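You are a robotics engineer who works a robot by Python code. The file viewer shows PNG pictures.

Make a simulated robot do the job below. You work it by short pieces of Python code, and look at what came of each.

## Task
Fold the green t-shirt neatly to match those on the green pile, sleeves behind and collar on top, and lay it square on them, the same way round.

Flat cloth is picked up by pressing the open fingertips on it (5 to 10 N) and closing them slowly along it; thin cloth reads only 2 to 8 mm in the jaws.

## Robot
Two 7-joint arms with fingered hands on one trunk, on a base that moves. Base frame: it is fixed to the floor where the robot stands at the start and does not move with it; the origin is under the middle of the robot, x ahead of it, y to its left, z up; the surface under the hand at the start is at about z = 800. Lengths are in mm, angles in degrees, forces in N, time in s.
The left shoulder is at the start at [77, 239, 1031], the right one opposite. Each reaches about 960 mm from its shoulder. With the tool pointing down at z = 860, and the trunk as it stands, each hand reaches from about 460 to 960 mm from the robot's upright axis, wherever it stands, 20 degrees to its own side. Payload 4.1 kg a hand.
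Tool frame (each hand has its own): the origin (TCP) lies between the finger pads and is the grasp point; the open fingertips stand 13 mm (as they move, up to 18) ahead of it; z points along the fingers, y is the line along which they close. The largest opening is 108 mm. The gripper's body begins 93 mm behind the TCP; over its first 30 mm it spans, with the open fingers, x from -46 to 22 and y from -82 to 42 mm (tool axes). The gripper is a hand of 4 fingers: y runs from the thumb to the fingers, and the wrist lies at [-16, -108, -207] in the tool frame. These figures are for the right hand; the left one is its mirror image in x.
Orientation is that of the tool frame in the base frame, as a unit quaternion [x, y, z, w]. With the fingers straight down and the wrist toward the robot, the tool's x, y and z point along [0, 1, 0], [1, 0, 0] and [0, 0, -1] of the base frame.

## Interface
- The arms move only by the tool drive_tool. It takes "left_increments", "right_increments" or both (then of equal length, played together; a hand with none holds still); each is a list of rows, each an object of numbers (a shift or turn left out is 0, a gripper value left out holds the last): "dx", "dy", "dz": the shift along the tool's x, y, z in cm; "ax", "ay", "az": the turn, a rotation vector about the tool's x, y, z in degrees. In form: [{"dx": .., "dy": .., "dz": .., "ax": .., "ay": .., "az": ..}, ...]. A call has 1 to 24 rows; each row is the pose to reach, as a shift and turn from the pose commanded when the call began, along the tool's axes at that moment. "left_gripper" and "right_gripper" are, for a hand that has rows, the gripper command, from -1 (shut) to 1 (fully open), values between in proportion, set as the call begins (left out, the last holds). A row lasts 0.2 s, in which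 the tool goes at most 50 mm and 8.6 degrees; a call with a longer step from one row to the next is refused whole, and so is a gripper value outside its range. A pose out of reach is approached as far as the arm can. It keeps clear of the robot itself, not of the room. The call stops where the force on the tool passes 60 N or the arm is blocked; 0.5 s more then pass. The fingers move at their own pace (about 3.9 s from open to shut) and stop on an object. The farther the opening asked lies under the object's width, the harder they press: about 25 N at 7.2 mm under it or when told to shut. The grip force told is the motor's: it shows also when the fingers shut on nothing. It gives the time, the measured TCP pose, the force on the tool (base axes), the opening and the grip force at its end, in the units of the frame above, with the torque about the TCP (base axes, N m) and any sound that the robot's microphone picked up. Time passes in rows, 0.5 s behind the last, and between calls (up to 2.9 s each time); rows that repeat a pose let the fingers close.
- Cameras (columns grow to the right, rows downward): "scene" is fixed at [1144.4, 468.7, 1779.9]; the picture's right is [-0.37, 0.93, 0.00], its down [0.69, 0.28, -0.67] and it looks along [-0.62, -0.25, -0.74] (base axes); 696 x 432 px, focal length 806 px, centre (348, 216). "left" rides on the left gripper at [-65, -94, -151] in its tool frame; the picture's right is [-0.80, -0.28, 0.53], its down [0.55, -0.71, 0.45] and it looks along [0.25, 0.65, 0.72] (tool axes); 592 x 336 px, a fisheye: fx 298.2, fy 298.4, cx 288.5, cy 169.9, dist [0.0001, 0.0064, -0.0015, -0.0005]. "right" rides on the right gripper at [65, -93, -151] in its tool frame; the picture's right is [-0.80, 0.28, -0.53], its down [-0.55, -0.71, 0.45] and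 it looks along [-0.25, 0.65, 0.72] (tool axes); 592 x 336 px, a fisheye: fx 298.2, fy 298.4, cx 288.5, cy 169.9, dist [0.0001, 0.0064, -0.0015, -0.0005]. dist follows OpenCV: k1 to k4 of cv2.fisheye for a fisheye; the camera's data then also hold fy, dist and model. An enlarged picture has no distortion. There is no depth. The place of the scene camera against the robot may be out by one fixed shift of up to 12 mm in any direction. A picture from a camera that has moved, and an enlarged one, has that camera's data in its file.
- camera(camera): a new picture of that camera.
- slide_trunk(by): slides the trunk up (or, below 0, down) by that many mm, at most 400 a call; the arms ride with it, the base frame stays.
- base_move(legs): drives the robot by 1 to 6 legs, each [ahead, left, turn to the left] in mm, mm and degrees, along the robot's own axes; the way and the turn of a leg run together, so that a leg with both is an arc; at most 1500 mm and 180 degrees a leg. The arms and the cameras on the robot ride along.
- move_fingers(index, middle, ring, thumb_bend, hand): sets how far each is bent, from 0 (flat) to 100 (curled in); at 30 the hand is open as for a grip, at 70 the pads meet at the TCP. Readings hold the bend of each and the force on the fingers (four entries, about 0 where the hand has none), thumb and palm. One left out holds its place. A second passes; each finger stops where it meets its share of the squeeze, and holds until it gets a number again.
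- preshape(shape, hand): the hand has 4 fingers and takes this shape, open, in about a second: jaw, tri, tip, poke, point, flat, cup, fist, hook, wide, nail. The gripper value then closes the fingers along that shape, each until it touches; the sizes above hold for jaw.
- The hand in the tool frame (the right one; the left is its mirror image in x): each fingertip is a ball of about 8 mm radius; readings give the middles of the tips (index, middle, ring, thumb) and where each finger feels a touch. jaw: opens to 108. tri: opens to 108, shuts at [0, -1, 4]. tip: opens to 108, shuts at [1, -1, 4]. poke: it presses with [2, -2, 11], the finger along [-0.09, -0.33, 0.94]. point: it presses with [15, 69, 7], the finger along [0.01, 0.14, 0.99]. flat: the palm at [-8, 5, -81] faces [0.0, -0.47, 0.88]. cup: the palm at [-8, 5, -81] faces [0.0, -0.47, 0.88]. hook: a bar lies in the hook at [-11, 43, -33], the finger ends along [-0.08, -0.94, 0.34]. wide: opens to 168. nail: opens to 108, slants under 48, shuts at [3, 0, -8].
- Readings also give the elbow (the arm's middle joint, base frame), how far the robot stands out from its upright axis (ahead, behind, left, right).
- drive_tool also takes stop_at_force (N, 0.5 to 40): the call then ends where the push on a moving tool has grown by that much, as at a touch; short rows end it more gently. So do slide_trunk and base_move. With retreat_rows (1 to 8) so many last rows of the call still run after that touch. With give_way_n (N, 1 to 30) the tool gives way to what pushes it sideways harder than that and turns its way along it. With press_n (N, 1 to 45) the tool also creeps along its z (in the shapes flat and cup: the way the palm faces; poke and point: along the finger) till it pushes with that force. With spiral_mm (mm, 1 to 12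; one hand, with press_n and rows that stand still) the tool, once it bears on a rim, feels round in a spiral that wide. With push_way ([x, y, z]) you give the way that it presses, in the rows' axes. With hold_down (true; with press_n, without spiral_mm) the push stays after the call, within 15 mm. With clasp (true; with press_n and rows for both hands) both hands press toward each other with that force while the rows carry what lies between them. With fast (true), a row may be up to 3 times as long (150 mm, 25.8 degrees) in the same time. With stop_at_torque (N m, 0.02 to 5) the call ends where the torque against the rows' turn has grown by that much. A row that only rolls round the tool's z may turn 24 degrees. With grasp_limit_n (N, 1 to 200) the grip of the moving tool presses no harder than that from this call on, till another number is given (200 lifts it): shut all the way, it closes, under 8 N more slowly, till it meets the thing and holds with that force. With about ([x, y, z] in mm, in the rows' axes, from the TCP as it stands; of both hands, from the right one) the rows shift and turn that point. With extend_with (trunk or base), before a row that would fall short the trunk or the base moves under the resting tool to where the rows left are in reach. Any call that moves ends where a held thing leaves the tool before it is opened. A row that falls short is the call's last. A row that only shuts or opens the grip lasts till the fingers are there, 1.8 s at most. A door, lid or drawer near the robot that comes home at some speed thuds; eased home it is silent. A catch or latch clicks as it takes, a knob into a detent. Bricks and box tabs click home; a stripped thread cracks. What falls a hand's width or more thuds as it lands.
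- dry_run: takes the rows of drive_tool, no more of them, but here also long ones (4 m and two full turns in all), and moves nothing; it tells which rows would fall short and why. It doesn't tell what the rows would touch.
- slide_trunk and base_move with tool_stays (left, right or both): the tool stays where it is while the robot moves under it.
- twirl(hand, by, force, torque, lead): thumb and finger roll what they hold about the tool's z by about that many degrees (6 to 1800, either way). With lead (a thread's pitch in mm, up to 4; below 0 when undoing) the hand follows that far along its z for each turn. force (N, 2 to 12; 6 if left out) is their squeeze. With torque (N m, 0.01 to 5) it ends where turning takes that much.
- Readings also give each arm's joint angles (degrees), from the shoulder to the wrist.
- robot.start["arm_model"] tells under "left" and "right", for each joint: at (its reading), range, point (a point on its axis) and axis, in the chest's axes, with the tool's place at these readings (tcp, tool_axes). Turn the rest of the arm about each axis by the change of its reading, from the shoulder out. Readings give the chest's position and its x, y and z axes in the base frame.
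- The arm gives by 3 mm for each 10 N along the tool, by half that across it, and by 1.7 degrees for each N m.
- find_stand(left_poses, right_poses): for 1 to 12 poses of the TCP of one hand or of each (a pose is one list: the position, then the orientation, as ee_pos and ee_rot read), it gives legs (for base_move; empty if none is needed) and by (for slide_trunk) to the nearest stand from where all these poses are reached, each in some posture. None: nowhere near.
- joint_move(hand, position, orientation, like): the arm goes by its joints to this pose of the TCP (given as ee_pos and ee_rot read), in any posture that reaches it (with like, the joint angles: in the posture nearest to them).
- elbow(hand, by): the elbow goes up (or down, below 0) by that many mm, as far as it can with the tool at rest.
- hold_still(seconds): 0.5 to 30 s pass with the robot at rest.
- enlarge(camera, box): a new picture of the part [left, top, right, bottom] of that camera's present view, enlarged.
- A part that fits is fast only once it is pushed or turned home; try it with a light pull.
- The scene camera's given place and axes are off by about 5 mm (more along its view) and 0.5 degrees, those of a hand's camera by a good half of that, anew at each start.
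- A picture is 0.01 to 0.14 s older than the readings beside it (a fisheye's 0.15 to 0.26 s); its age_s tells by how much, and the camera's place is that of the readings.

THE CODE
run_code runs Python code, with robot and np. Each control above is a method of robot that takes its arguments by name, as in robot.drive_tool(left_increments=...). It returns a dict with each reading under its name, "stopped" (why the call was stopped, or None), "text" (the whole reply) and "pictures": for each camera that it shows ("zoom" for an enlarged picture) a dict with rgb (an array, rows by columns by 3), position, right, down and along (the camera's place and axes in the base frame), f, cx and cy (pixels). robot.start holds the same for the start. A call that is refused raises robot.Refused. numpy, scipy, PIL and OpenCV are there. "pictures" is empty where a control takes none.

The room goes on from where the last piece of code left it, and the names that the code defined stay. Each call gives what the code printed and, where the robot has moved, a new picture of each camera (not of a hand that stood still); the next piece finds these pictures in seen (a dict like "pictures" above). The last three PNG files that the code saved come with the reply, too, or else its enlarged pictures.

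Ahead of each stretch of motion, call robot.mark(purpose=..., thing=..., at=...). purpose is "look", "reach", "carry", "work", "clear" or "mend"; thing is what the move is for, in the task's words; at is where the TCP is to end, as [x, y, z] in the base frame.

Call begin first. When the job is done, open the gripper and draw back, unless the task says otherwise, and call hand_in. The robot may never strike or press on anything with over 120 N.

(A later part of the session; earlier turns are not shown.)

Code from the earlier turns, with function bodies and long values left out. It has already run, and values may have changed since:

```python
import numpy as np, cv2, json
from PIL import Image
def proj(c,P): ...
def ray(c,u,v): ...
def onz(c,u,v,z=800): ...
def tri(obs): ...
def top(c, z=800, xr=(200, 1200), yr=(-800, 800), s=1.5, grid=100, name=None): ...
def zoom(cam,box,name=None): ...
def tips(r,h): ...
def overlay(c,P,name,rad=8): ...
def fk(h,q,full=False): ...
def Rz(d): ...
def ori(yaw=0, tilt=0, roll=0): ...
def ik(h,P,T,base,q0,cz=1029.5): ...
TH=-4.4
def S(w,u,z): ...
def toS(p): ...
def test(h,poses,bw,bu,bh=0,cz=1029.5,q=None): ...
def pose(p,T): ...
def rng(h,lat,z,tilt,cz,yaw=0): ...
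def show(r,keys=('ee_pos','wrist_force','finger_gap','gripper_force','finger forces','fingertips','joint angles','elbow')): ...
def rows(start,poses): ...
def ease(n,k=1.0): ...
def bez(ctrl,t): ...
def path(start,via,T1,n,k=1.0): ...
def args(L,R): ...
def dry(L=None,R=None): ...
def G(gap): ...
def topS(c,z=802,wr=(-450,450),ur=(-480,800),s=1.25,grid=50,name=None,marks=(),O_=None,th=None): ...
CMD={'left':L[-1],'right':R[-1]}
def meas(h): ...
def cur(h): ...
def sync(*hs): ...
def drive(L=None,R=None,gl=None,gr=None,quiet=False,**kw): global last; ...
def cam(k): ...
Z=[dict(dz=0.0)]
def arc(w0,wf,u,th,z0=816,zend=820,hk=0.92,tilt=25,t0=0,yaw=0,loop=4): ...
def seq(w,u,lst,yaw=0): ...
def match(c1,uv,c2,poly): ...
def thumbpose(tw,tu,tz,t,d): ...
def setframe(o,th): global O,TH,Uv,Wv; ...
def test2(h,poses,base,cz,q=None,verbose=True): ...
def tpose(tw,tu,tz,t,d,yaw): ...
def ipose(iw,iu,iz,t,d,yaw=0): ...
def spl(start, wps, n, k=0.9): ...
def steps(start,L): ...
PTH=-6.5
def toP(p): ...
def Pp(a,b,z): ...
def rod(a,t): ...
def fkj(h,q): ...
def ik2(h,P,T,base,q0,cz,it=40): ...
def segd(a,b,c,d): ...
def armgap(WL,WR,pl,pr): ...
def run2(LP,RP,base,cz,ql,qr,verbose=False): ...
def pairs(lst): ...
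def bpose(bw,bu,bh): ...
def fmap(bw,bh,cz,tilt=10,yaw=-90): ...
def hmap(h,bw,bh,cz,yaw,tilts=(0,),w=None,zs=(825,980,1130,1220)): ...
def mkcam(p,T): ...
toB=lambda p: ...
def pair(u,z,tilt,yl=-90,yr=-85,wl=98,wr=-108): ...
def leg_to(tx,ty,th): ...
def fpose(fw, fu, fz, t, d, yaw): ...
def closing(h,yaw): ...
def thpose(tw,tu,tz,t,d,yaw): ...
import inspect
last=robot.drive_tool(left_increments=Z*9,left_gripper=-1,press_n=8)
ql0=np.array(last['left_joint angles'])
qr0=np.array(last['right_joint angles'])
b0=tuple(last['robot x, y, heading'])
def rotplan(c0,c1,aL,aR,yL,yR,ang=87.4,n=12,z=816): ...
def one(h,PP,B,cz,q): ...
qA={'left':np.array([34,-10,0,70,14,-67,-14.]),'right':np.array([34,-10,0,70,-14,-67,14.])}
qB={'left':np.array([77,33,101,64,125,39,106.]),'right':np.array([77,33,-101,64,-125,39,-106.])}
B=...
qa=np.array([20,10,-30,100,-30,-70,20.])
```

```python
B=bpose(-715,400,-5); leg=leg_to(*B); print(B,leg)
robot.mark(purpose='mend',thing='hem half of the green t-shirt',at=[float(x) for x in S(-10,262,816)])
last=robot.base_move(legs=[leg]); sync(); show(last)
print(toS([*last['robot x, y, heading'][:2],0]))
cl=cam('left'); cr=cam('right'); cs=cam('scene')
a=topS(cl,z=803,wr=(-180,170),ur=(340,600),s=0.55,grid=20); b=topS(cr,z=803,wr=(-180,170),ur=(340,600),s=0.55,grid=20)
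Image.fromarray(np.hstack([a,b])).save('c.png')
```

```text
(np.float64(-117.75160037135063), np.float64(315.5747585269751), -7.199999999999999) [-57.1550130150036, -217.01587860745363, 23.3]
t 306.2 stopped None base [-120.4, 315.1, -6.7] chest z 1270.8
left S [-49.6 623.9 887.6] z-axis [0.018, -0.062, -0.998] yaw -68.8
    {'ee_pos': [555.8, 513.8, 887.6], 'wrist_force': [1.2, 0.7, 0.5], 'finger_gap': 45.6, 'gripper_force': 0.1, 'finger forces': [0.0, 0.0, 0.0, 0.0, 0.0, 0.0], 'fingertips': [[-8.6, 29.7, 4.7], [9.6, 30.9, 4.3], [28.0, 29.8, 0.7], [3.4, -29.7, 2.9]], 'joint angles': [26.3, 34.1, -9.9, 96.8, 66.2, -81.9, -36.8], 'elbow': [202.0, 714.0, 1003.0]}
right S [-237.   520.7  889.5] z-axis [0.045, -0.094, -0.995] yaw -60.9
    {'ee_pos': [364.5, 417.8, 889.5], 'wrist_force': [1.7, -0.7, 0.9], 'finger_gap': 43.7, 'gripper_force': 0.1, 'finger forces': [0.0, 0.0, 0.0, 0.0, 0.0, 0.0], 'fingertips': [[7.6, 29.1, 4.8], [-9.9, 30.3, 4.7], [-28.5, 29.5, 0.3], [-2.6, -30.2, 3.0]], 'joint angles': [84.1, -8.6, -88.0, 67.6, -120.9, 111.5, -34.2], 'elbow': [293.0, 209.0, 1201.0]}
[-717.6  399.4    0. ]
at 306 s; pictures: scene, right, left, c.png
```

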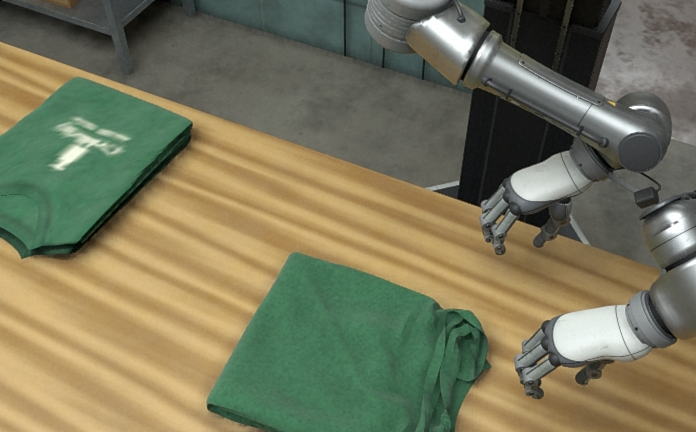

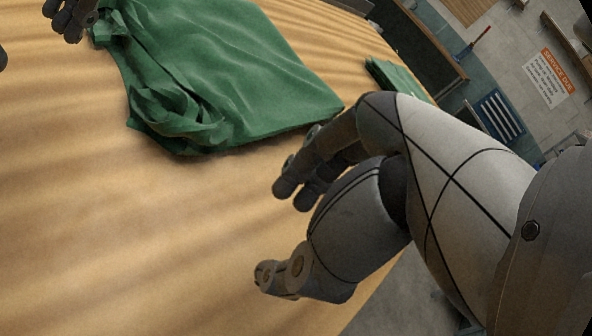

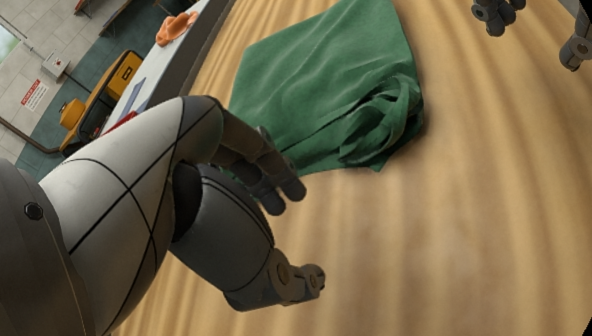

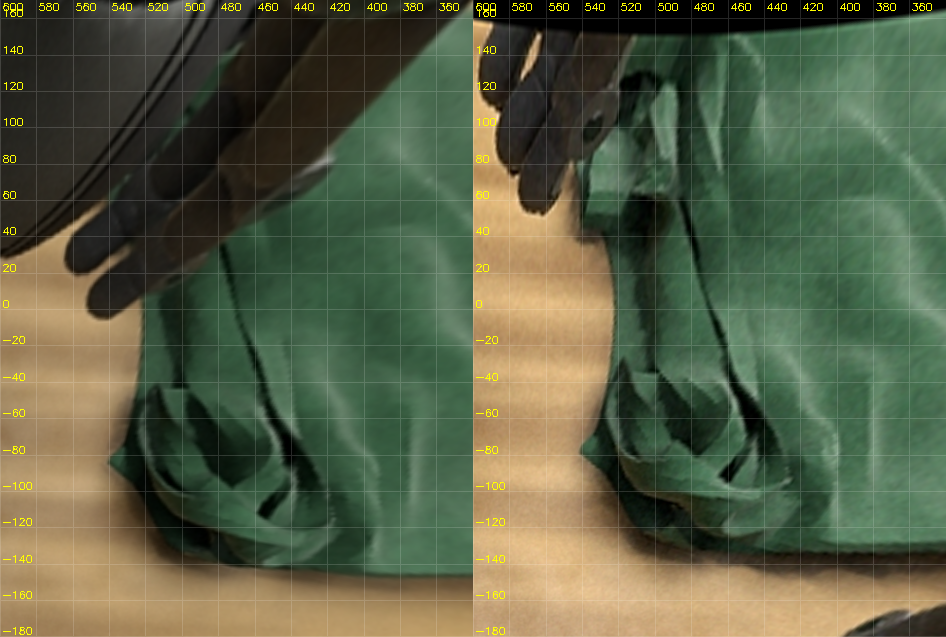

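```python
sync(); p,T=cur('left'); CMD['left']=(p+[0,0,2.0],T)
pl,Tl=fpose(-12,514,818,-6,30,-86); print(toS(pl))
pr=S(-10,265,836); Tr=ori(TH-25,0)
L=path(cur('left'),[S(-20,560,890),pl+[0,0,40],pl],Tl,14)
R=path(cur('right'),[S(-215,340,900),S(-10,265,900),pr],Tr,14)
print(steps(cur('left'),L),steps(cur('right'),R)); dry(L,R)
```

```text
[-14.  543.3 825.6]
(np.float64(14.0), np.float64(2.4)) (np.float64(42.2), np.float64(3.8))
every row is in reach
left fingertips at the last pose, as now bent (base frame): [[581.0, 401.0, 817.0], [599.0, 402.0, 817.0], [617.0, 402.0, 820.0], [590.0, 461.0, 824.0]]
right fingertips at the last pose, as now bent (base frame): [[611.0, 147.0, 831.0], [604.0, 131.0, 832.0], [595.0, 115.0, 836.0], [554.0, 164.0, 833.0]]
at 306 s; pictures: scene
```

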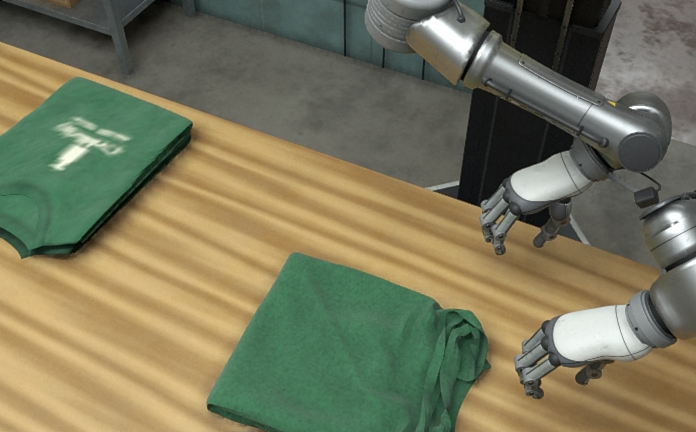

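```python
pr=S(-8,282,834)
R=path(cur('right'),[S(-215,350,900),S(-8,282,900),pr],Tr,14)
robot.mark(purpose='mend',thing='neck band and hem half of the green t-shirt',at=[float(x) for x in pl])
drive(L=L,R=R,gr=1)
print(np.round([toS(p) for p in tips(last,'left')])); print(np.round([toS(p) for p in tips(last,'right')]))
z2=zoom('left',[220,130,400,310],'a.png')
```

```text
t 309.5 stopped None base [-120.3, 315.2, -6.7] chest z 1271.0
left S [-13.9 542.5 823.9] z-axis [0.004, 0.104, -0.995] yaw -88.2
    {'ee_pos': [588.3, 431.1, 823.9], 'wrist_force': [1.1, 0.1, -0.1], 'finger_gap': 45.6, 'gripper_force': 0.1, 'finger forces': [0.0, 0.0, 0.1, 0.1, 0.0, 0.1], 'fingertips': [[-8.6, 29.7, 4.7], [9.6, 30.9, 4.3], [28.0, 29.8, 0.7], [3.4, -29.7, 2.9]], 'joint angles': [40.0, 26.4, -25.0, 75.1, 64.8, -82.5, -53.9], 'elbow': [273.0, 636.0, 1030.0]}
right S [ -7.9 281.2 834.2] z-axis [0.001, -0.002, -1.0] yaw -27.1
    {'ee_pos': [584.3, 169.7, 834.2], 'wrist_force': [0.2, -0.2, 1.1], 'finger_gap': 104.9, 'gripper_force': 0.0, 'finger forces': [0.0, 0.0, 0.0, 0.1, 0.0, 0.1], 'fingertips': [[7.7, 61.8, 3.3], [-10.4, 62.7, 3.7], [-27.9, 61.4, 1.3], [-6.2, -60.1, 2.3]], 'joint angles': [82.7, 25.2, -102.3, 67.7, -125.8, 59.2, -79.9], 'elbow': [317.0, -10.0, 1243.0]}
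[[-20. 513. 816.]
 [ -2. 513. 816.]
 [ 16. 515. 820.]
 [-13. 573. 824.]]
[[ 51. 262. 831.]
 [ 45. 245. 831.]
 [ 36. 230. 833.]
 [-65. 301. 832.]]
at 310 s; pictures: scene, right, left, a.png
```

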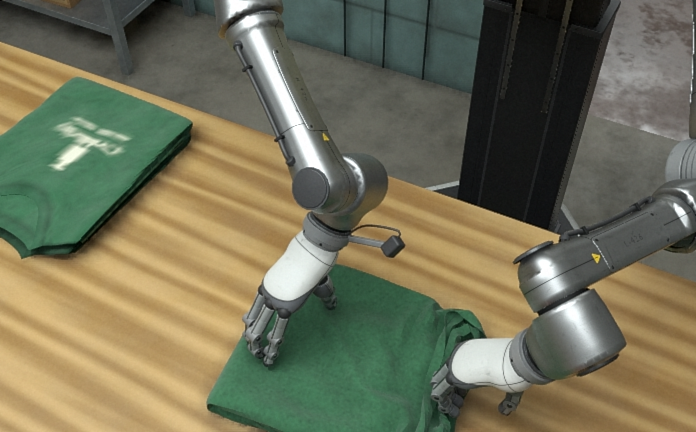

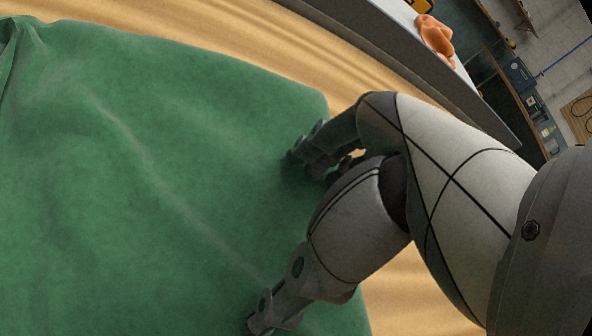

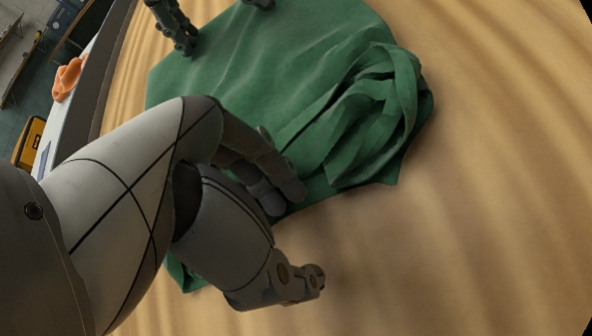

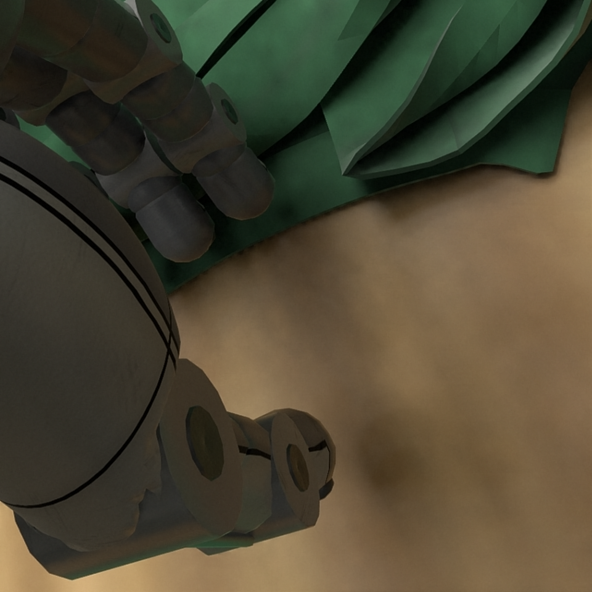

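```python
robot.mark(purpose='work',thing='hem half of the green t-shirt',at=[float(x) for x in S(-8,237,820)])
last=robot.drive_tool(left_increments=Z*5,press_n=10,hold_down=True); print('L',toS(last['left_ee_pos']),last['left_wrist_force'],last['left_finger forces'],last['stopped'])
last=robot.drive_tool(right_increments=Z*6,press_n=4); print('R',toS(last['right_ee_pos']),last['right_wrist_force'],last['right_finger forces'],last['stopped'])
sync('right'); p,T=cur('right')
if toS(p)[2]<828 and last['right_wrist_force'][2]>2:
    R=path(cur('right'),[p+S(0,-46,0)-S(0,0,0)+[0,0,-0.8]],T,8)
    drive(R=R)
cs=cam('scene'); topS(cs,z=815,wr=(-220,200),ur=(120,620),s=0.6,grid=50,name='c.png')
z2=zoom('left',[220,30,480,290],'a.png')
```

```text
L [-13.1 542.6 816.2] [0.2, -0.2, 10.6] [0.0, 0.0, 0.0, 0.0, 0.0, 0.0] None
R [ -8.3 281.9 830.1] [0.2, 0.8, 1.0] [0.0, 0.0, 0.0, 0.0, 0.0, 0.1] None
at 315 s; pictures: scene, right, left, c.png, a.png
```

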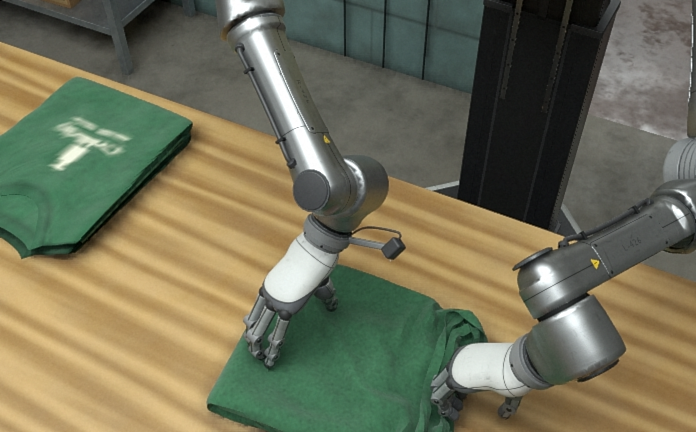

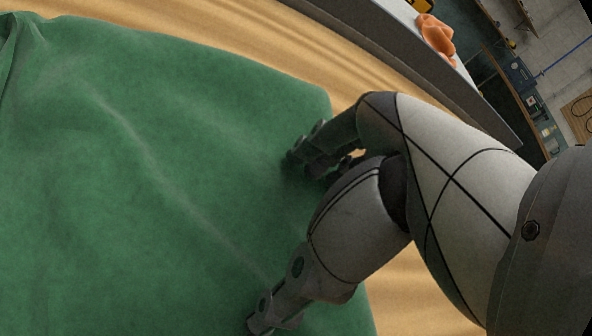

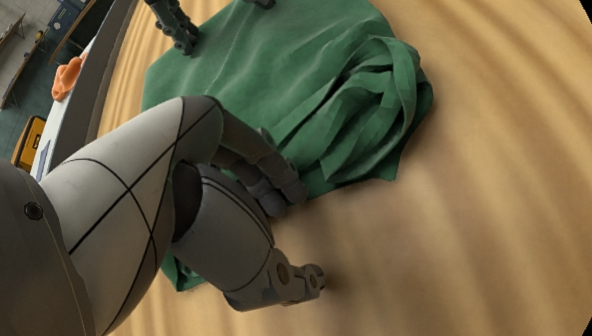

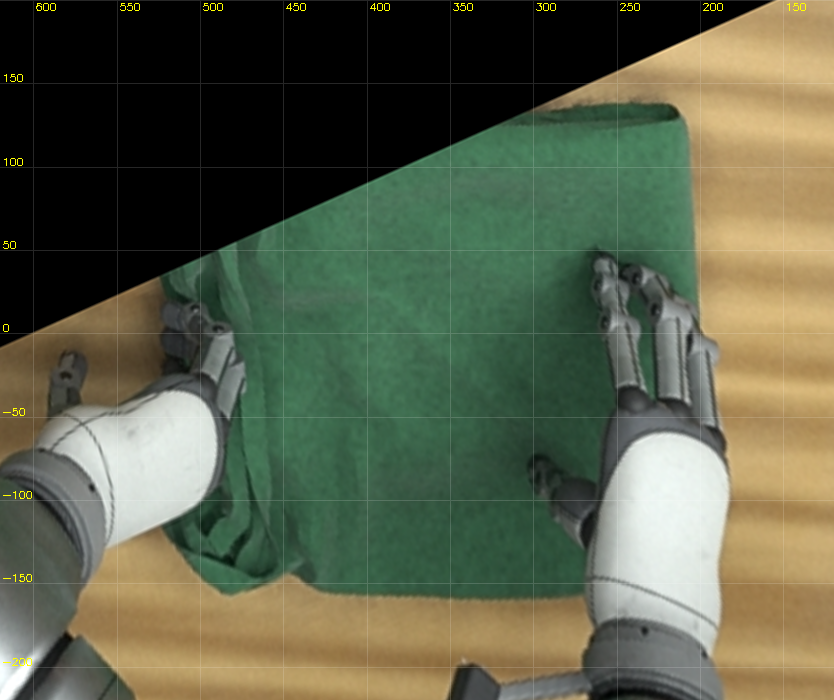

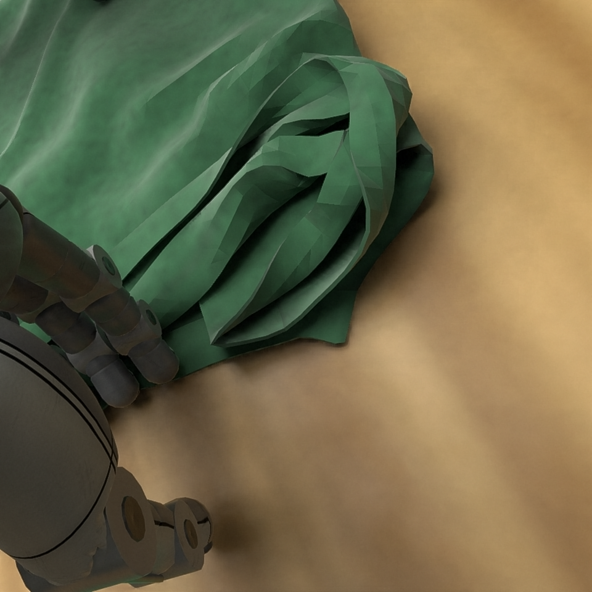

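```python
print(np.round([toS(p) for p in tips(last,'left')]))
R=path(cur('right'),[S(-8,282,820.5)],Tr,3)
drive(R=R+[R[-1]],quiet=True); print('R',toS(last['right_ee_pos']),last['right_wrist_force'],'L',last['left_wrist_force'])
print(np.round([toS(p) for p in tips(last,'right')]))
z2=zoom('left',[240,160,340,260],'a.png'); z1=zoom('right',[220,90,360,336],'b.png')
```

```text
[[-20. 514. 810.]
 [ -1. 515. 809.]
 [ 17. 515. 813.]
 [-12. 573. 816.]]
R [ -8.4 281.8 821.2] [1.1, -0.5, 2.3] L [-0.4, 0.5, 11.4]
[[ 52. 264. 817.]
 [ 44. 246. 818.]
 [ 36. 231. 820.]
 [-67. 301. 819.]]
at 316 s; pictures: scene, right, a.png, b.png
```

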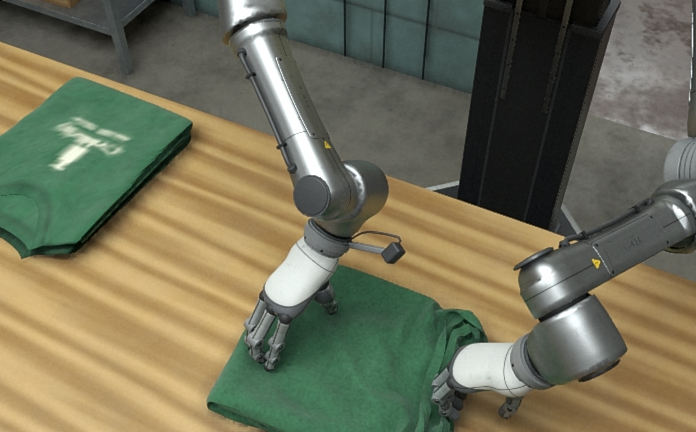

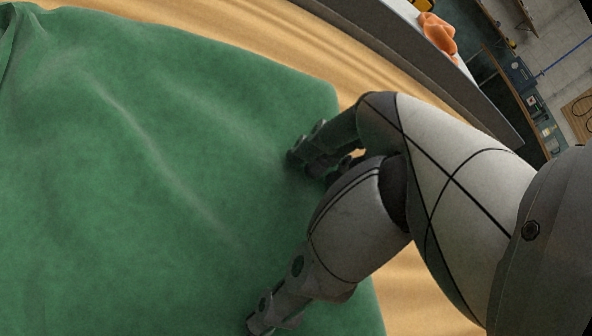

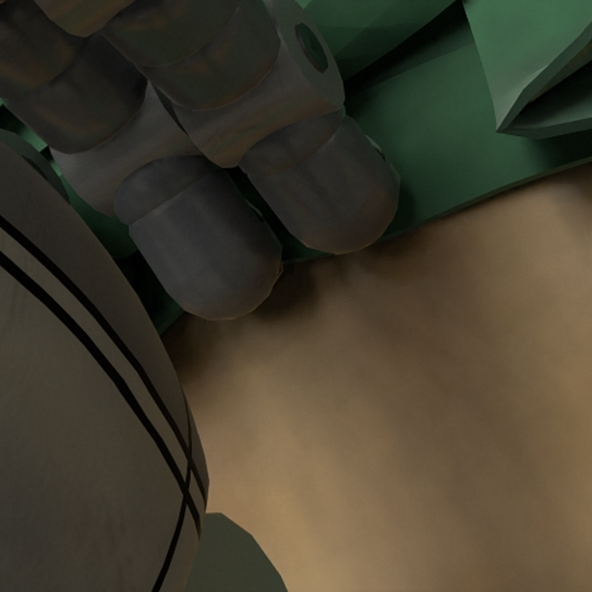

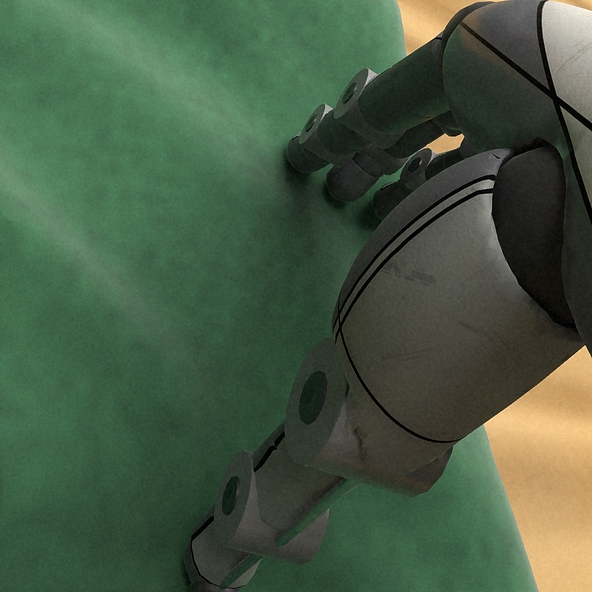

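```python
R=path(cur('right'),[S(-8,282,816),S(-8,275,817.5),S(-8,236,817.5)],Tr,9)
drive(R=R+[R[-1]],quiet=True); print('R',toS(last['right_ee_pos']),last['right_wrist_force'],'L',last['left_wrist_force'],last['left_finger forces'])
cs=cam('scene'); topS(cs,z=815,wr=(-220,200),ur=(120,620),s=0.6,grid=50,name='c.png')
z2=zoom('left',[160,20,470,330],'a.png')
```

```text
R [ -7.4 237.1 819.9] [1.7, 5.9, 6.4] L [2.7, -1.3, 10.5] [0.0, 0.0, 0.1, 0.0, 0.0, 0.0]
at 320 s; pictures: scene, right, c.png, a.png
```

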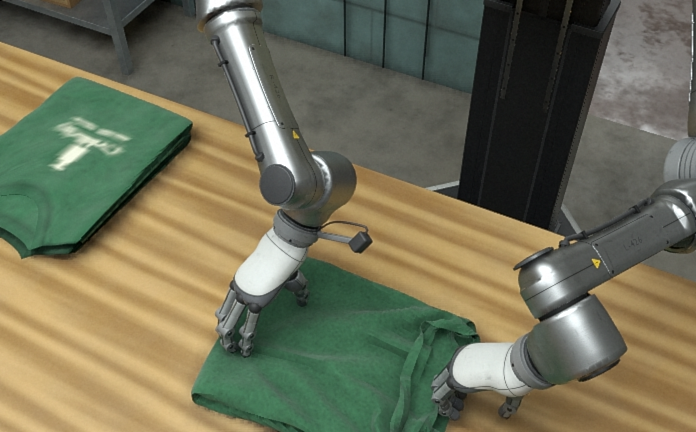

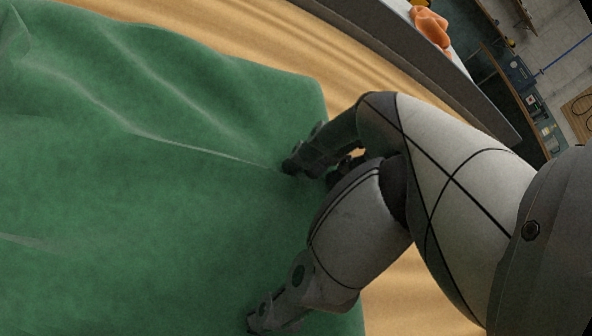

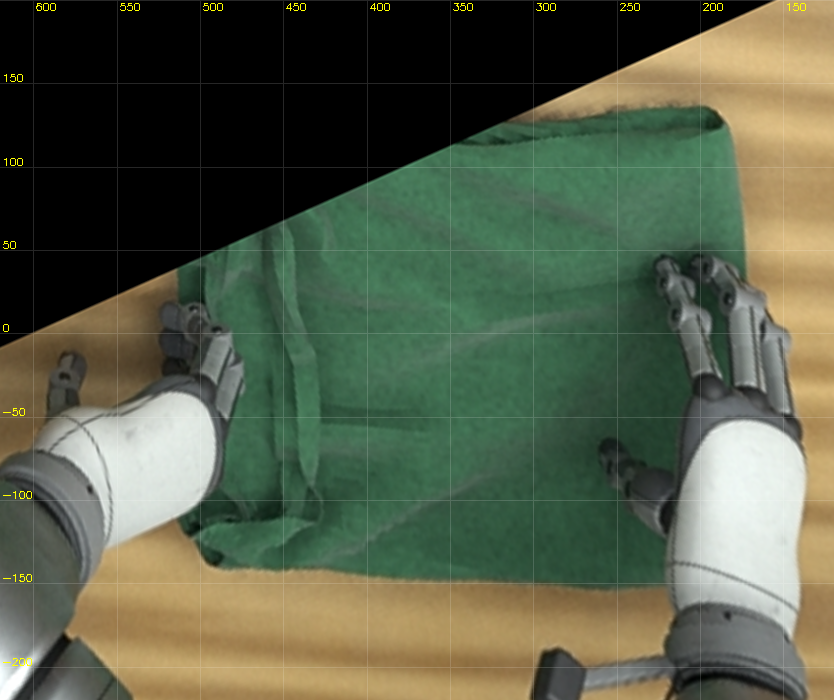

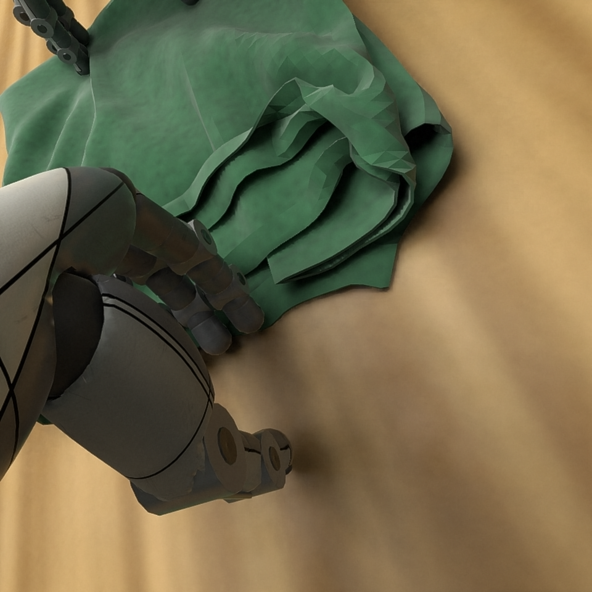

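```python
print(toS(onz(z2,390,288,805)),toS(onz(z2,278,283,812)),toS(onz(z2,453,150,812)))
sync('left'); p,T=cur('left')
pl=S(-14,530,895); Tl=ori(TH-86,0)
robot.mark(purpose='reach',thing='hem of the green t-shirt',at=[float(x) for x in pl])
drive(L=path(cur('left'),[p+[0,0,40],pl],Tl,6),quiet=True)
cl=cam('left'); cs=cam('scene'); cr=cam('right')
topS(cl,z=808,wr=(-190,170),ur=(300,580),s=0.5,grid=20,name='a.png')
topS(cs,z=812,wr=(-220,200),ur=(120,620),s=0.6,grid=50,name='c.png')
z2=zoom('left',[160,20,470,330],'b.png')
```

```text
[-83.1 536.7 805. ] [-43.2 512.2 812. ] [-131.3  499.8  812. ]
at 326 s; pictures: scene, left, a.png, c.png, b.png
```

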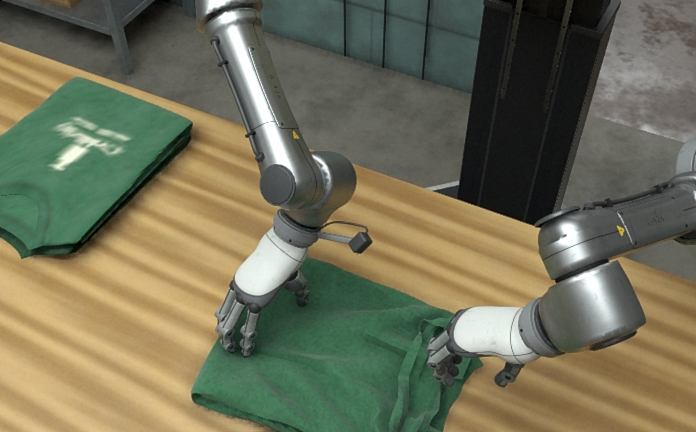

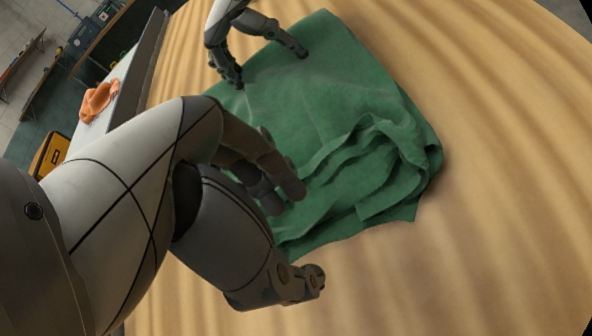

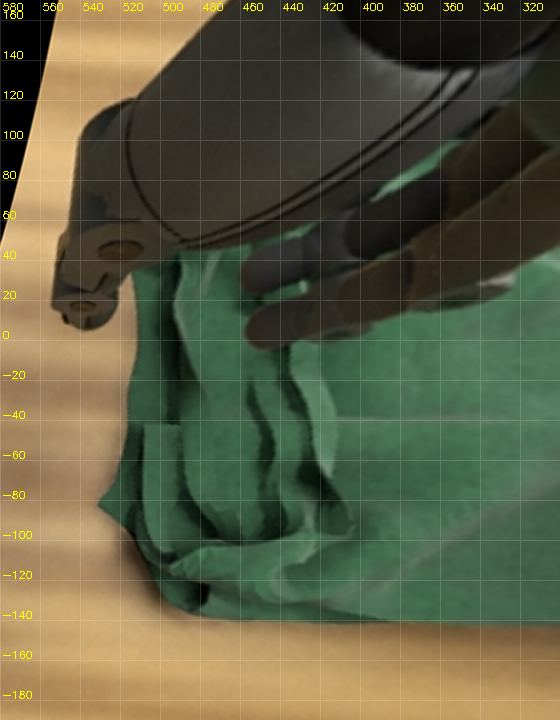

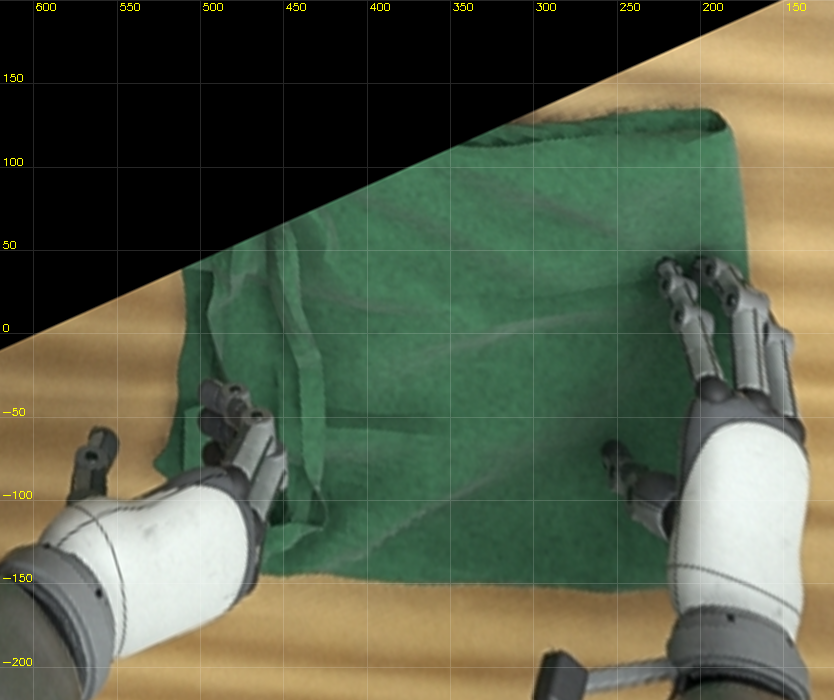

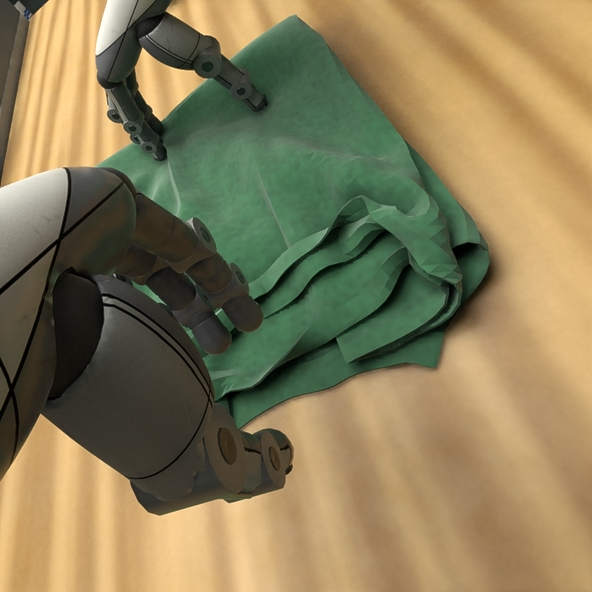

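```python
print(proj(cr,S(100,500,815)),proj(cl,S(100,500,815)))
z1=zoom('right',[0,0,200,200],'a.png'); z3=zoom('scene',[330,300,500,432],'b.png'); z4=zoom('left',[300,90,460,250],'c.png')
```

```text
[-30.8  23.6] [230.6 273.1]
at 330 s; pictures: a.png, b.png, c.png
```

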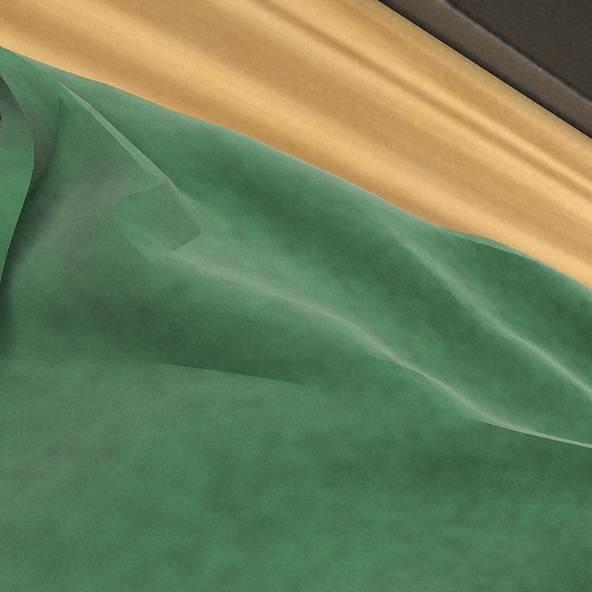

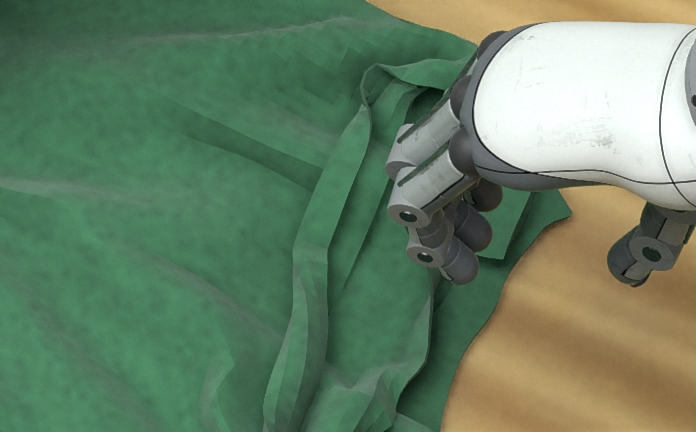

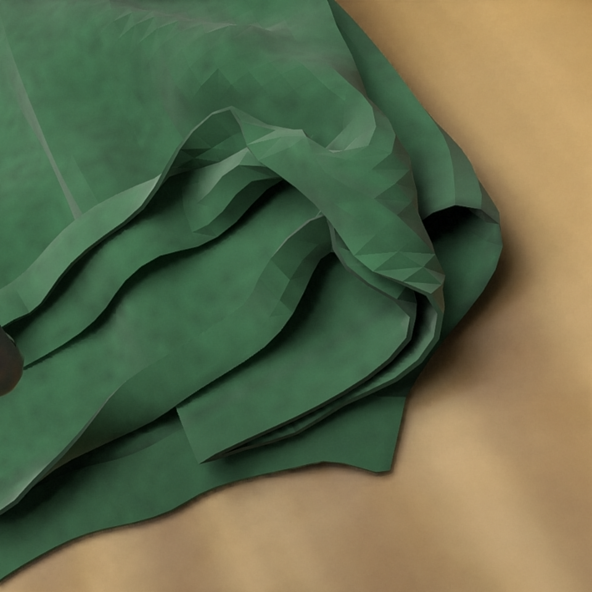

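```python
yl=-90
wp=[(-70,440,880),(-90,398,850),(-90,398,815),(-92,412,821)]
ps=[fpose(*w,-6,30,yl)[0] for w in wp]; Tl=ori(TH+yl,-6)
L=path(cur('left'),ps,Tl,8)
L+=path(L[-1],[fpose(-100,450,821,-6,30,yl)[0],fpose(-112,486,820,-6,30,yl)[0]],Tl,6,k=0.6)
L+=path(L[-1],[fpose(-114,500,835,-6,30,yl)[0],fpose(-60,500,905,-6,30,yl)[0],fpose(60,470,895,-6,30,yl)[0]],Tl,8)
print(steps(cur('left'),L)); print([np.round(toS(p)).tolist() for p,T in L]); dry(L)
```

```text
(np.float64(39.1), np.float64(1.4))
[[-18.0, 526.0, 894.0], [-29.0, 513.0, 892.0], [-45.0, 494.0, 887.0], [-62.0, 472.0, 877.0], [-77.0, 451.0, 863.0], [-86.0, 437.0, 844.0], [-91.0, 436.0, 829.0], [-92.0, 441.0, 829.0], [-94.0, 449.0, 829.0], [-97.0, 463.0, 829.0], [-101.0, 479.0, 828.0], [-105.0, 495.0, 828.0], [-109.0, 508.0, 828.0], [-112.0, 515.0, 828.0], [-111.0, 519.0, 834.0], [-99.0, 524.0, 852.0], [-73.0, 524.0, 873.0], [-39.0, 520.0, 891.0], [-1.0, 513.0, 901.0], [31.0, 506.0, 904.0], [52.0, 501.0, 903.0], [60.0, 499.0, 903.0]]
every row is in reach
left fingertips at the last pose, as now bent (base frame): [[650.0, 355.0, 890.0], [669.0, 355.0, 890.0], [687.0, 353.0, 893.0], [665.0, 414.0, 898.0]]
at 332 s; pictures: scene
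```

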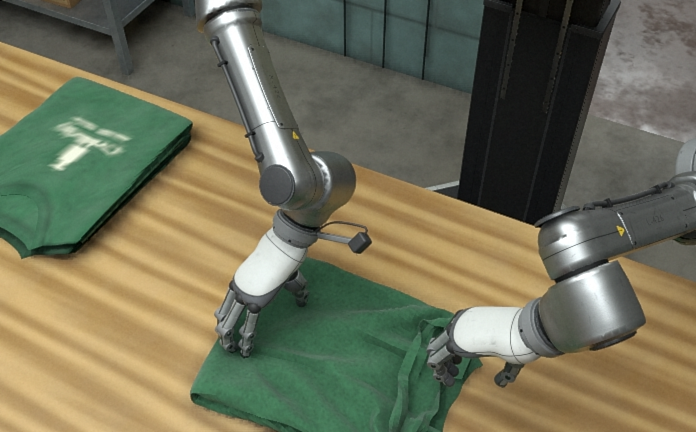

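```python
tt=-13
fp=lambda w,u,z: fpose(w,u,z,tt,30,yl)[0]; Tl=ori(TH+yl,tt)
L=path(cur('left'),[fp(-70,420,900),fp(-90,396,870),fp(-90,396,815),fp(-92,410,821)],Tl,9)
L+=path(L[-1],[fp(-100,450,821),fp(-112,486,820)],Tl,6,k=0.6)
L+=path(L[-1],[fp(-114,500,835),fp(-60,500,905),fp(55,460,890)],ori(TH+yl+8,-6),8)
t=robot.dry_run(**args(L,None))['text']; print(t)
if t.startswith('every'):
    robot.mark(purpose='work',thing='hem of the green t-shirt',at=[float(x) for x in fp(-112,486,820)])
    drive(L=L)
    cl=cam('left'); cs=cam('scene')
    topS(cl,z=808,wr=(-190,170),ur=(300,580),s=0.5,grid=20,name='a.png')
    topS(cs,z=812,wr=(-220,200),ur=(120,620),s=0.6,grid=50,name='c.png')
    z2=zoom('left',[230,20,546,336],'b.png')
```

```text
every row is in reach
left fingertips at the last pose, as now bent (base frame): [[649.0, 343.0, 888.0], [668.0, 346.0, 888.0], [686.0, 346.0, 891.0], [655.0, 403.0, 896.0]]
t 339.3 stopped None base [-120.3, 315.2, -6.7] chest z 1271.6
left S [ 55.  487.1 895.5] z-axis [-0.018, 0.115, -0.993] yaw -84.4
    {'ee_pos': [655.0, 373.1, 895.5], 'wrist_force': [1.8, -0.7, 0.7], 'finger_gap': 44.5, 'gripper_force': 0.0, 'finger forces': [0.0, 0.0, 0.1, 0.0, 0.0, 0.1], 'fingertips': [[-8.9, 29.0, 3.6], [9.4, 30.1, 4.0], [27.1, 30.2, -0.3], [3.4, -29.7, 2.9]], 'joint angles': [55.6, 21.5, -27.4, 58.6, 65.9, -82.1, -50.7], 'elbow': [335.0, 571.0, 1101.0]}
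right S [ -6.9 235.8 819.8] z-axis [0.009, -0.004, -1.0] yaw -27.1
    {'ee_pos': [583.5, 124.3, 819.8], 'wrist_force': [1.8, 3.2, 6.1], 'finger_gap': 100.3, 'gripper_force': 0.0, 'finger forces': [0.0, 0.1, 0.0, 0.1, 0.1, 0.1], 'fingertips': [[7.9, 52.3, 6.0], [-9.6, 61.2, 5.1], [-26.5, 62.3, 0.2], [-6.8, -57.5, 2.2]], 'joint angles': [80.9, 29.2, -103.8, 68.9, -127.8, 55.8, -79.9], 'elbow': [309.0, -39.0, 1240.0]}
at 341 s; pictures: scene, left, a.png, c.png, b.png
```

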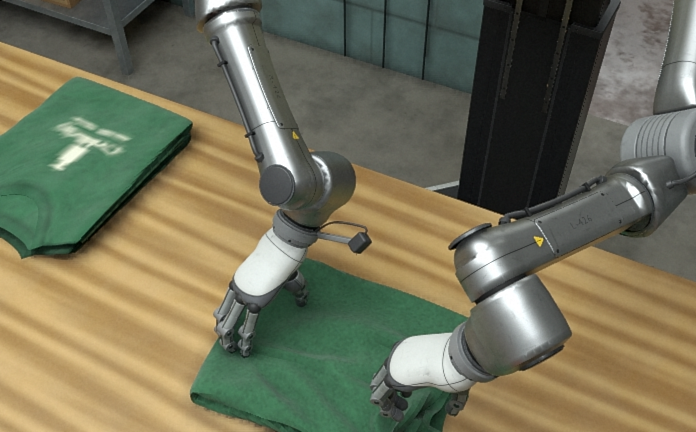

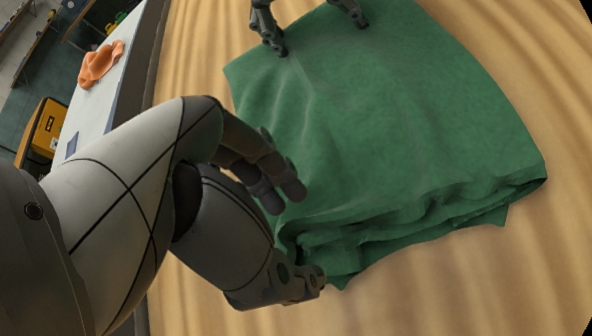

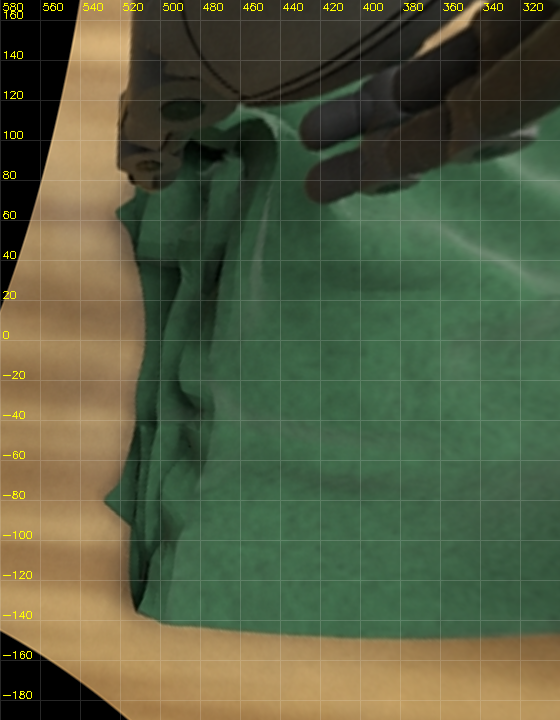

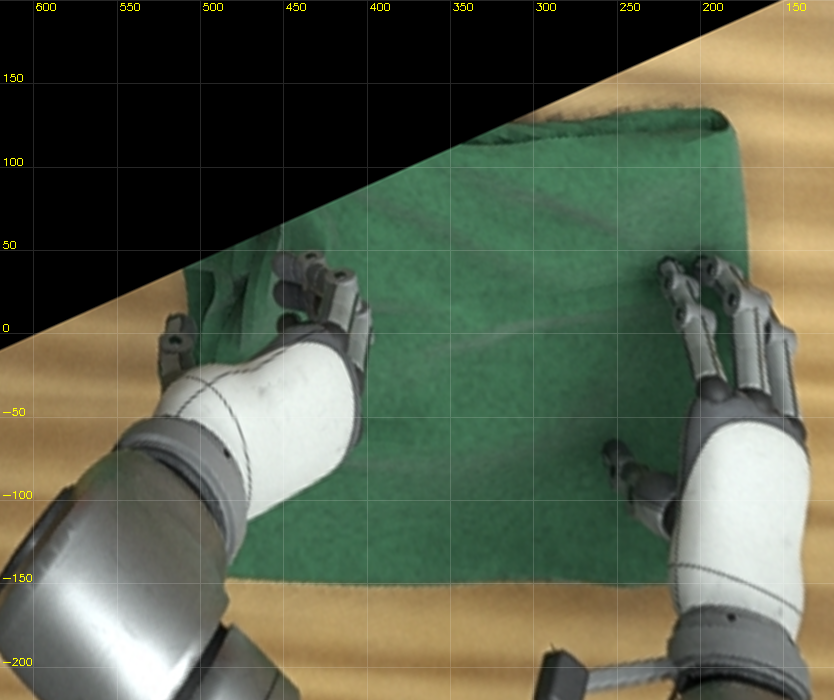

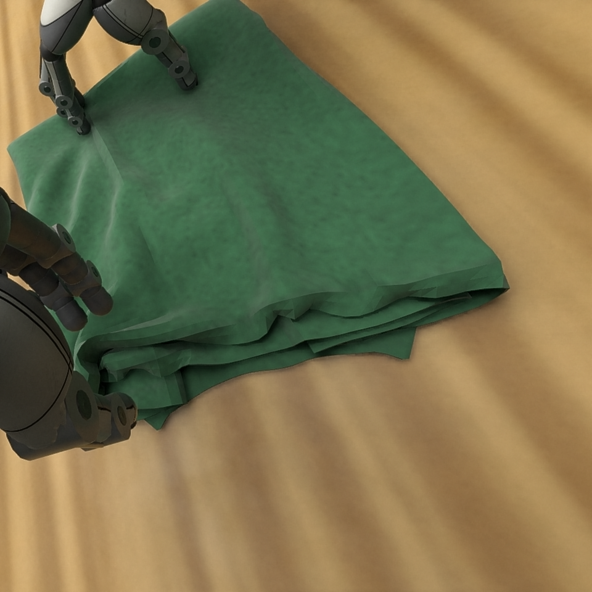

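```python
yl=-74; tt=-10
fp=lambda w,u,z: fpose(w,u,z,tt,30,yl)[0]; Tl=ori(TH+yl,tt)
L=path(cur('left'),[fp(62,400,880),fp(64,398,815),fp(66,412,821)],Tl,7)
L+=path(L[-1],[fp(74,450,821),fp(86,486,820)],Tl,6,k=0.6)
pe,Te=fpose(-8,500,880,-6,30,-86)
L+=path(L[-1],[fp(88,500,835),fp(50,500,890),pe],Te,7)
t=robot.dry_run(**args(L,None))['text']; print(t)
if t.startswith('every'):
    robot.mark(purpose='work',thing='hem of the green t-shirt',at=[float(x) for x in fp(86,486,820)])
    drive(L=L)
    cl=cam('left'); cs=cam('scene')
    topS(cl,z=806,wr=(-190,170),ur=(300,580),s=0.5,grid=20,name='a.png')
    topS(cs,z=812,wr=(-220,200),ur=(120,620),s=0.6,grid=50,name='c.png')
    z2=zoom('left',[180,20,496,336],'b.png')
```

```text
every row is in reach
left fingertips at the last pose, as now bent (base frame): [[583.0, 388.0, 875.0], [602.0, 388.0, 875.0], [620.0, 388.0, 879.0], [594.0, 447.0, 883.0]]
t 348.3 stopped None base [-120.3, 315.2, -6.7] chest z 1271.7
left S [-10.1 528.2 882.6] z-axis [-0.006, 0.116, -0.993] yaw -88.4
    {'ee_pos': [591.5, 416.6, 882.6], 'wrist_force': [1.8, -0.9, -0.5], 'finger_gap': 43.7, 'gripper_force': 0.1, 'finger forces': [0.0, 0.0, 0.0, 0.1, 0.0, 0.0], 'fingertips': [[-9.9, 28.8, 5.8], [9.4, 30.1, 4.0], [27.1, 30.2, -0.3], [3.4, -29.7, 2.9]], 'joint angles': [43.5, 27.4, -24.7, 79.5, 66.1, -87.6, -48.0], 'elbow': [290.0, 635.0, 1050.0]}
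right S [ -7.2 235.7 819.7] z-axis [0.008, -0.002, -1.0] yaw -27.2
    {'ee_pos': [583.2, 124.2, 819.7], 'wrist_force': [0.8, 2.7, 6.2], 'finger_gap': 100.7, 'gripper_force': 0.1, 'finger forces': [0.0, 0.0, 0.1, 0.0, 0.0, 0.1], 'fingertips': [[7.9, 52.3, 6.0], [-8.5, 61.8, 4.2], [-26.5, 62.3, 0.2], [-6.8, -57.5, 2.2]], 'joint angles': [80.9, 29.1, -103.7, 68.8, -127.6, 55.7, -80.1], 'elbow': [309.0, -39.0, 1239.0]}
at 351 s; pictures: scene, left, a.png, c.png, b.png
```

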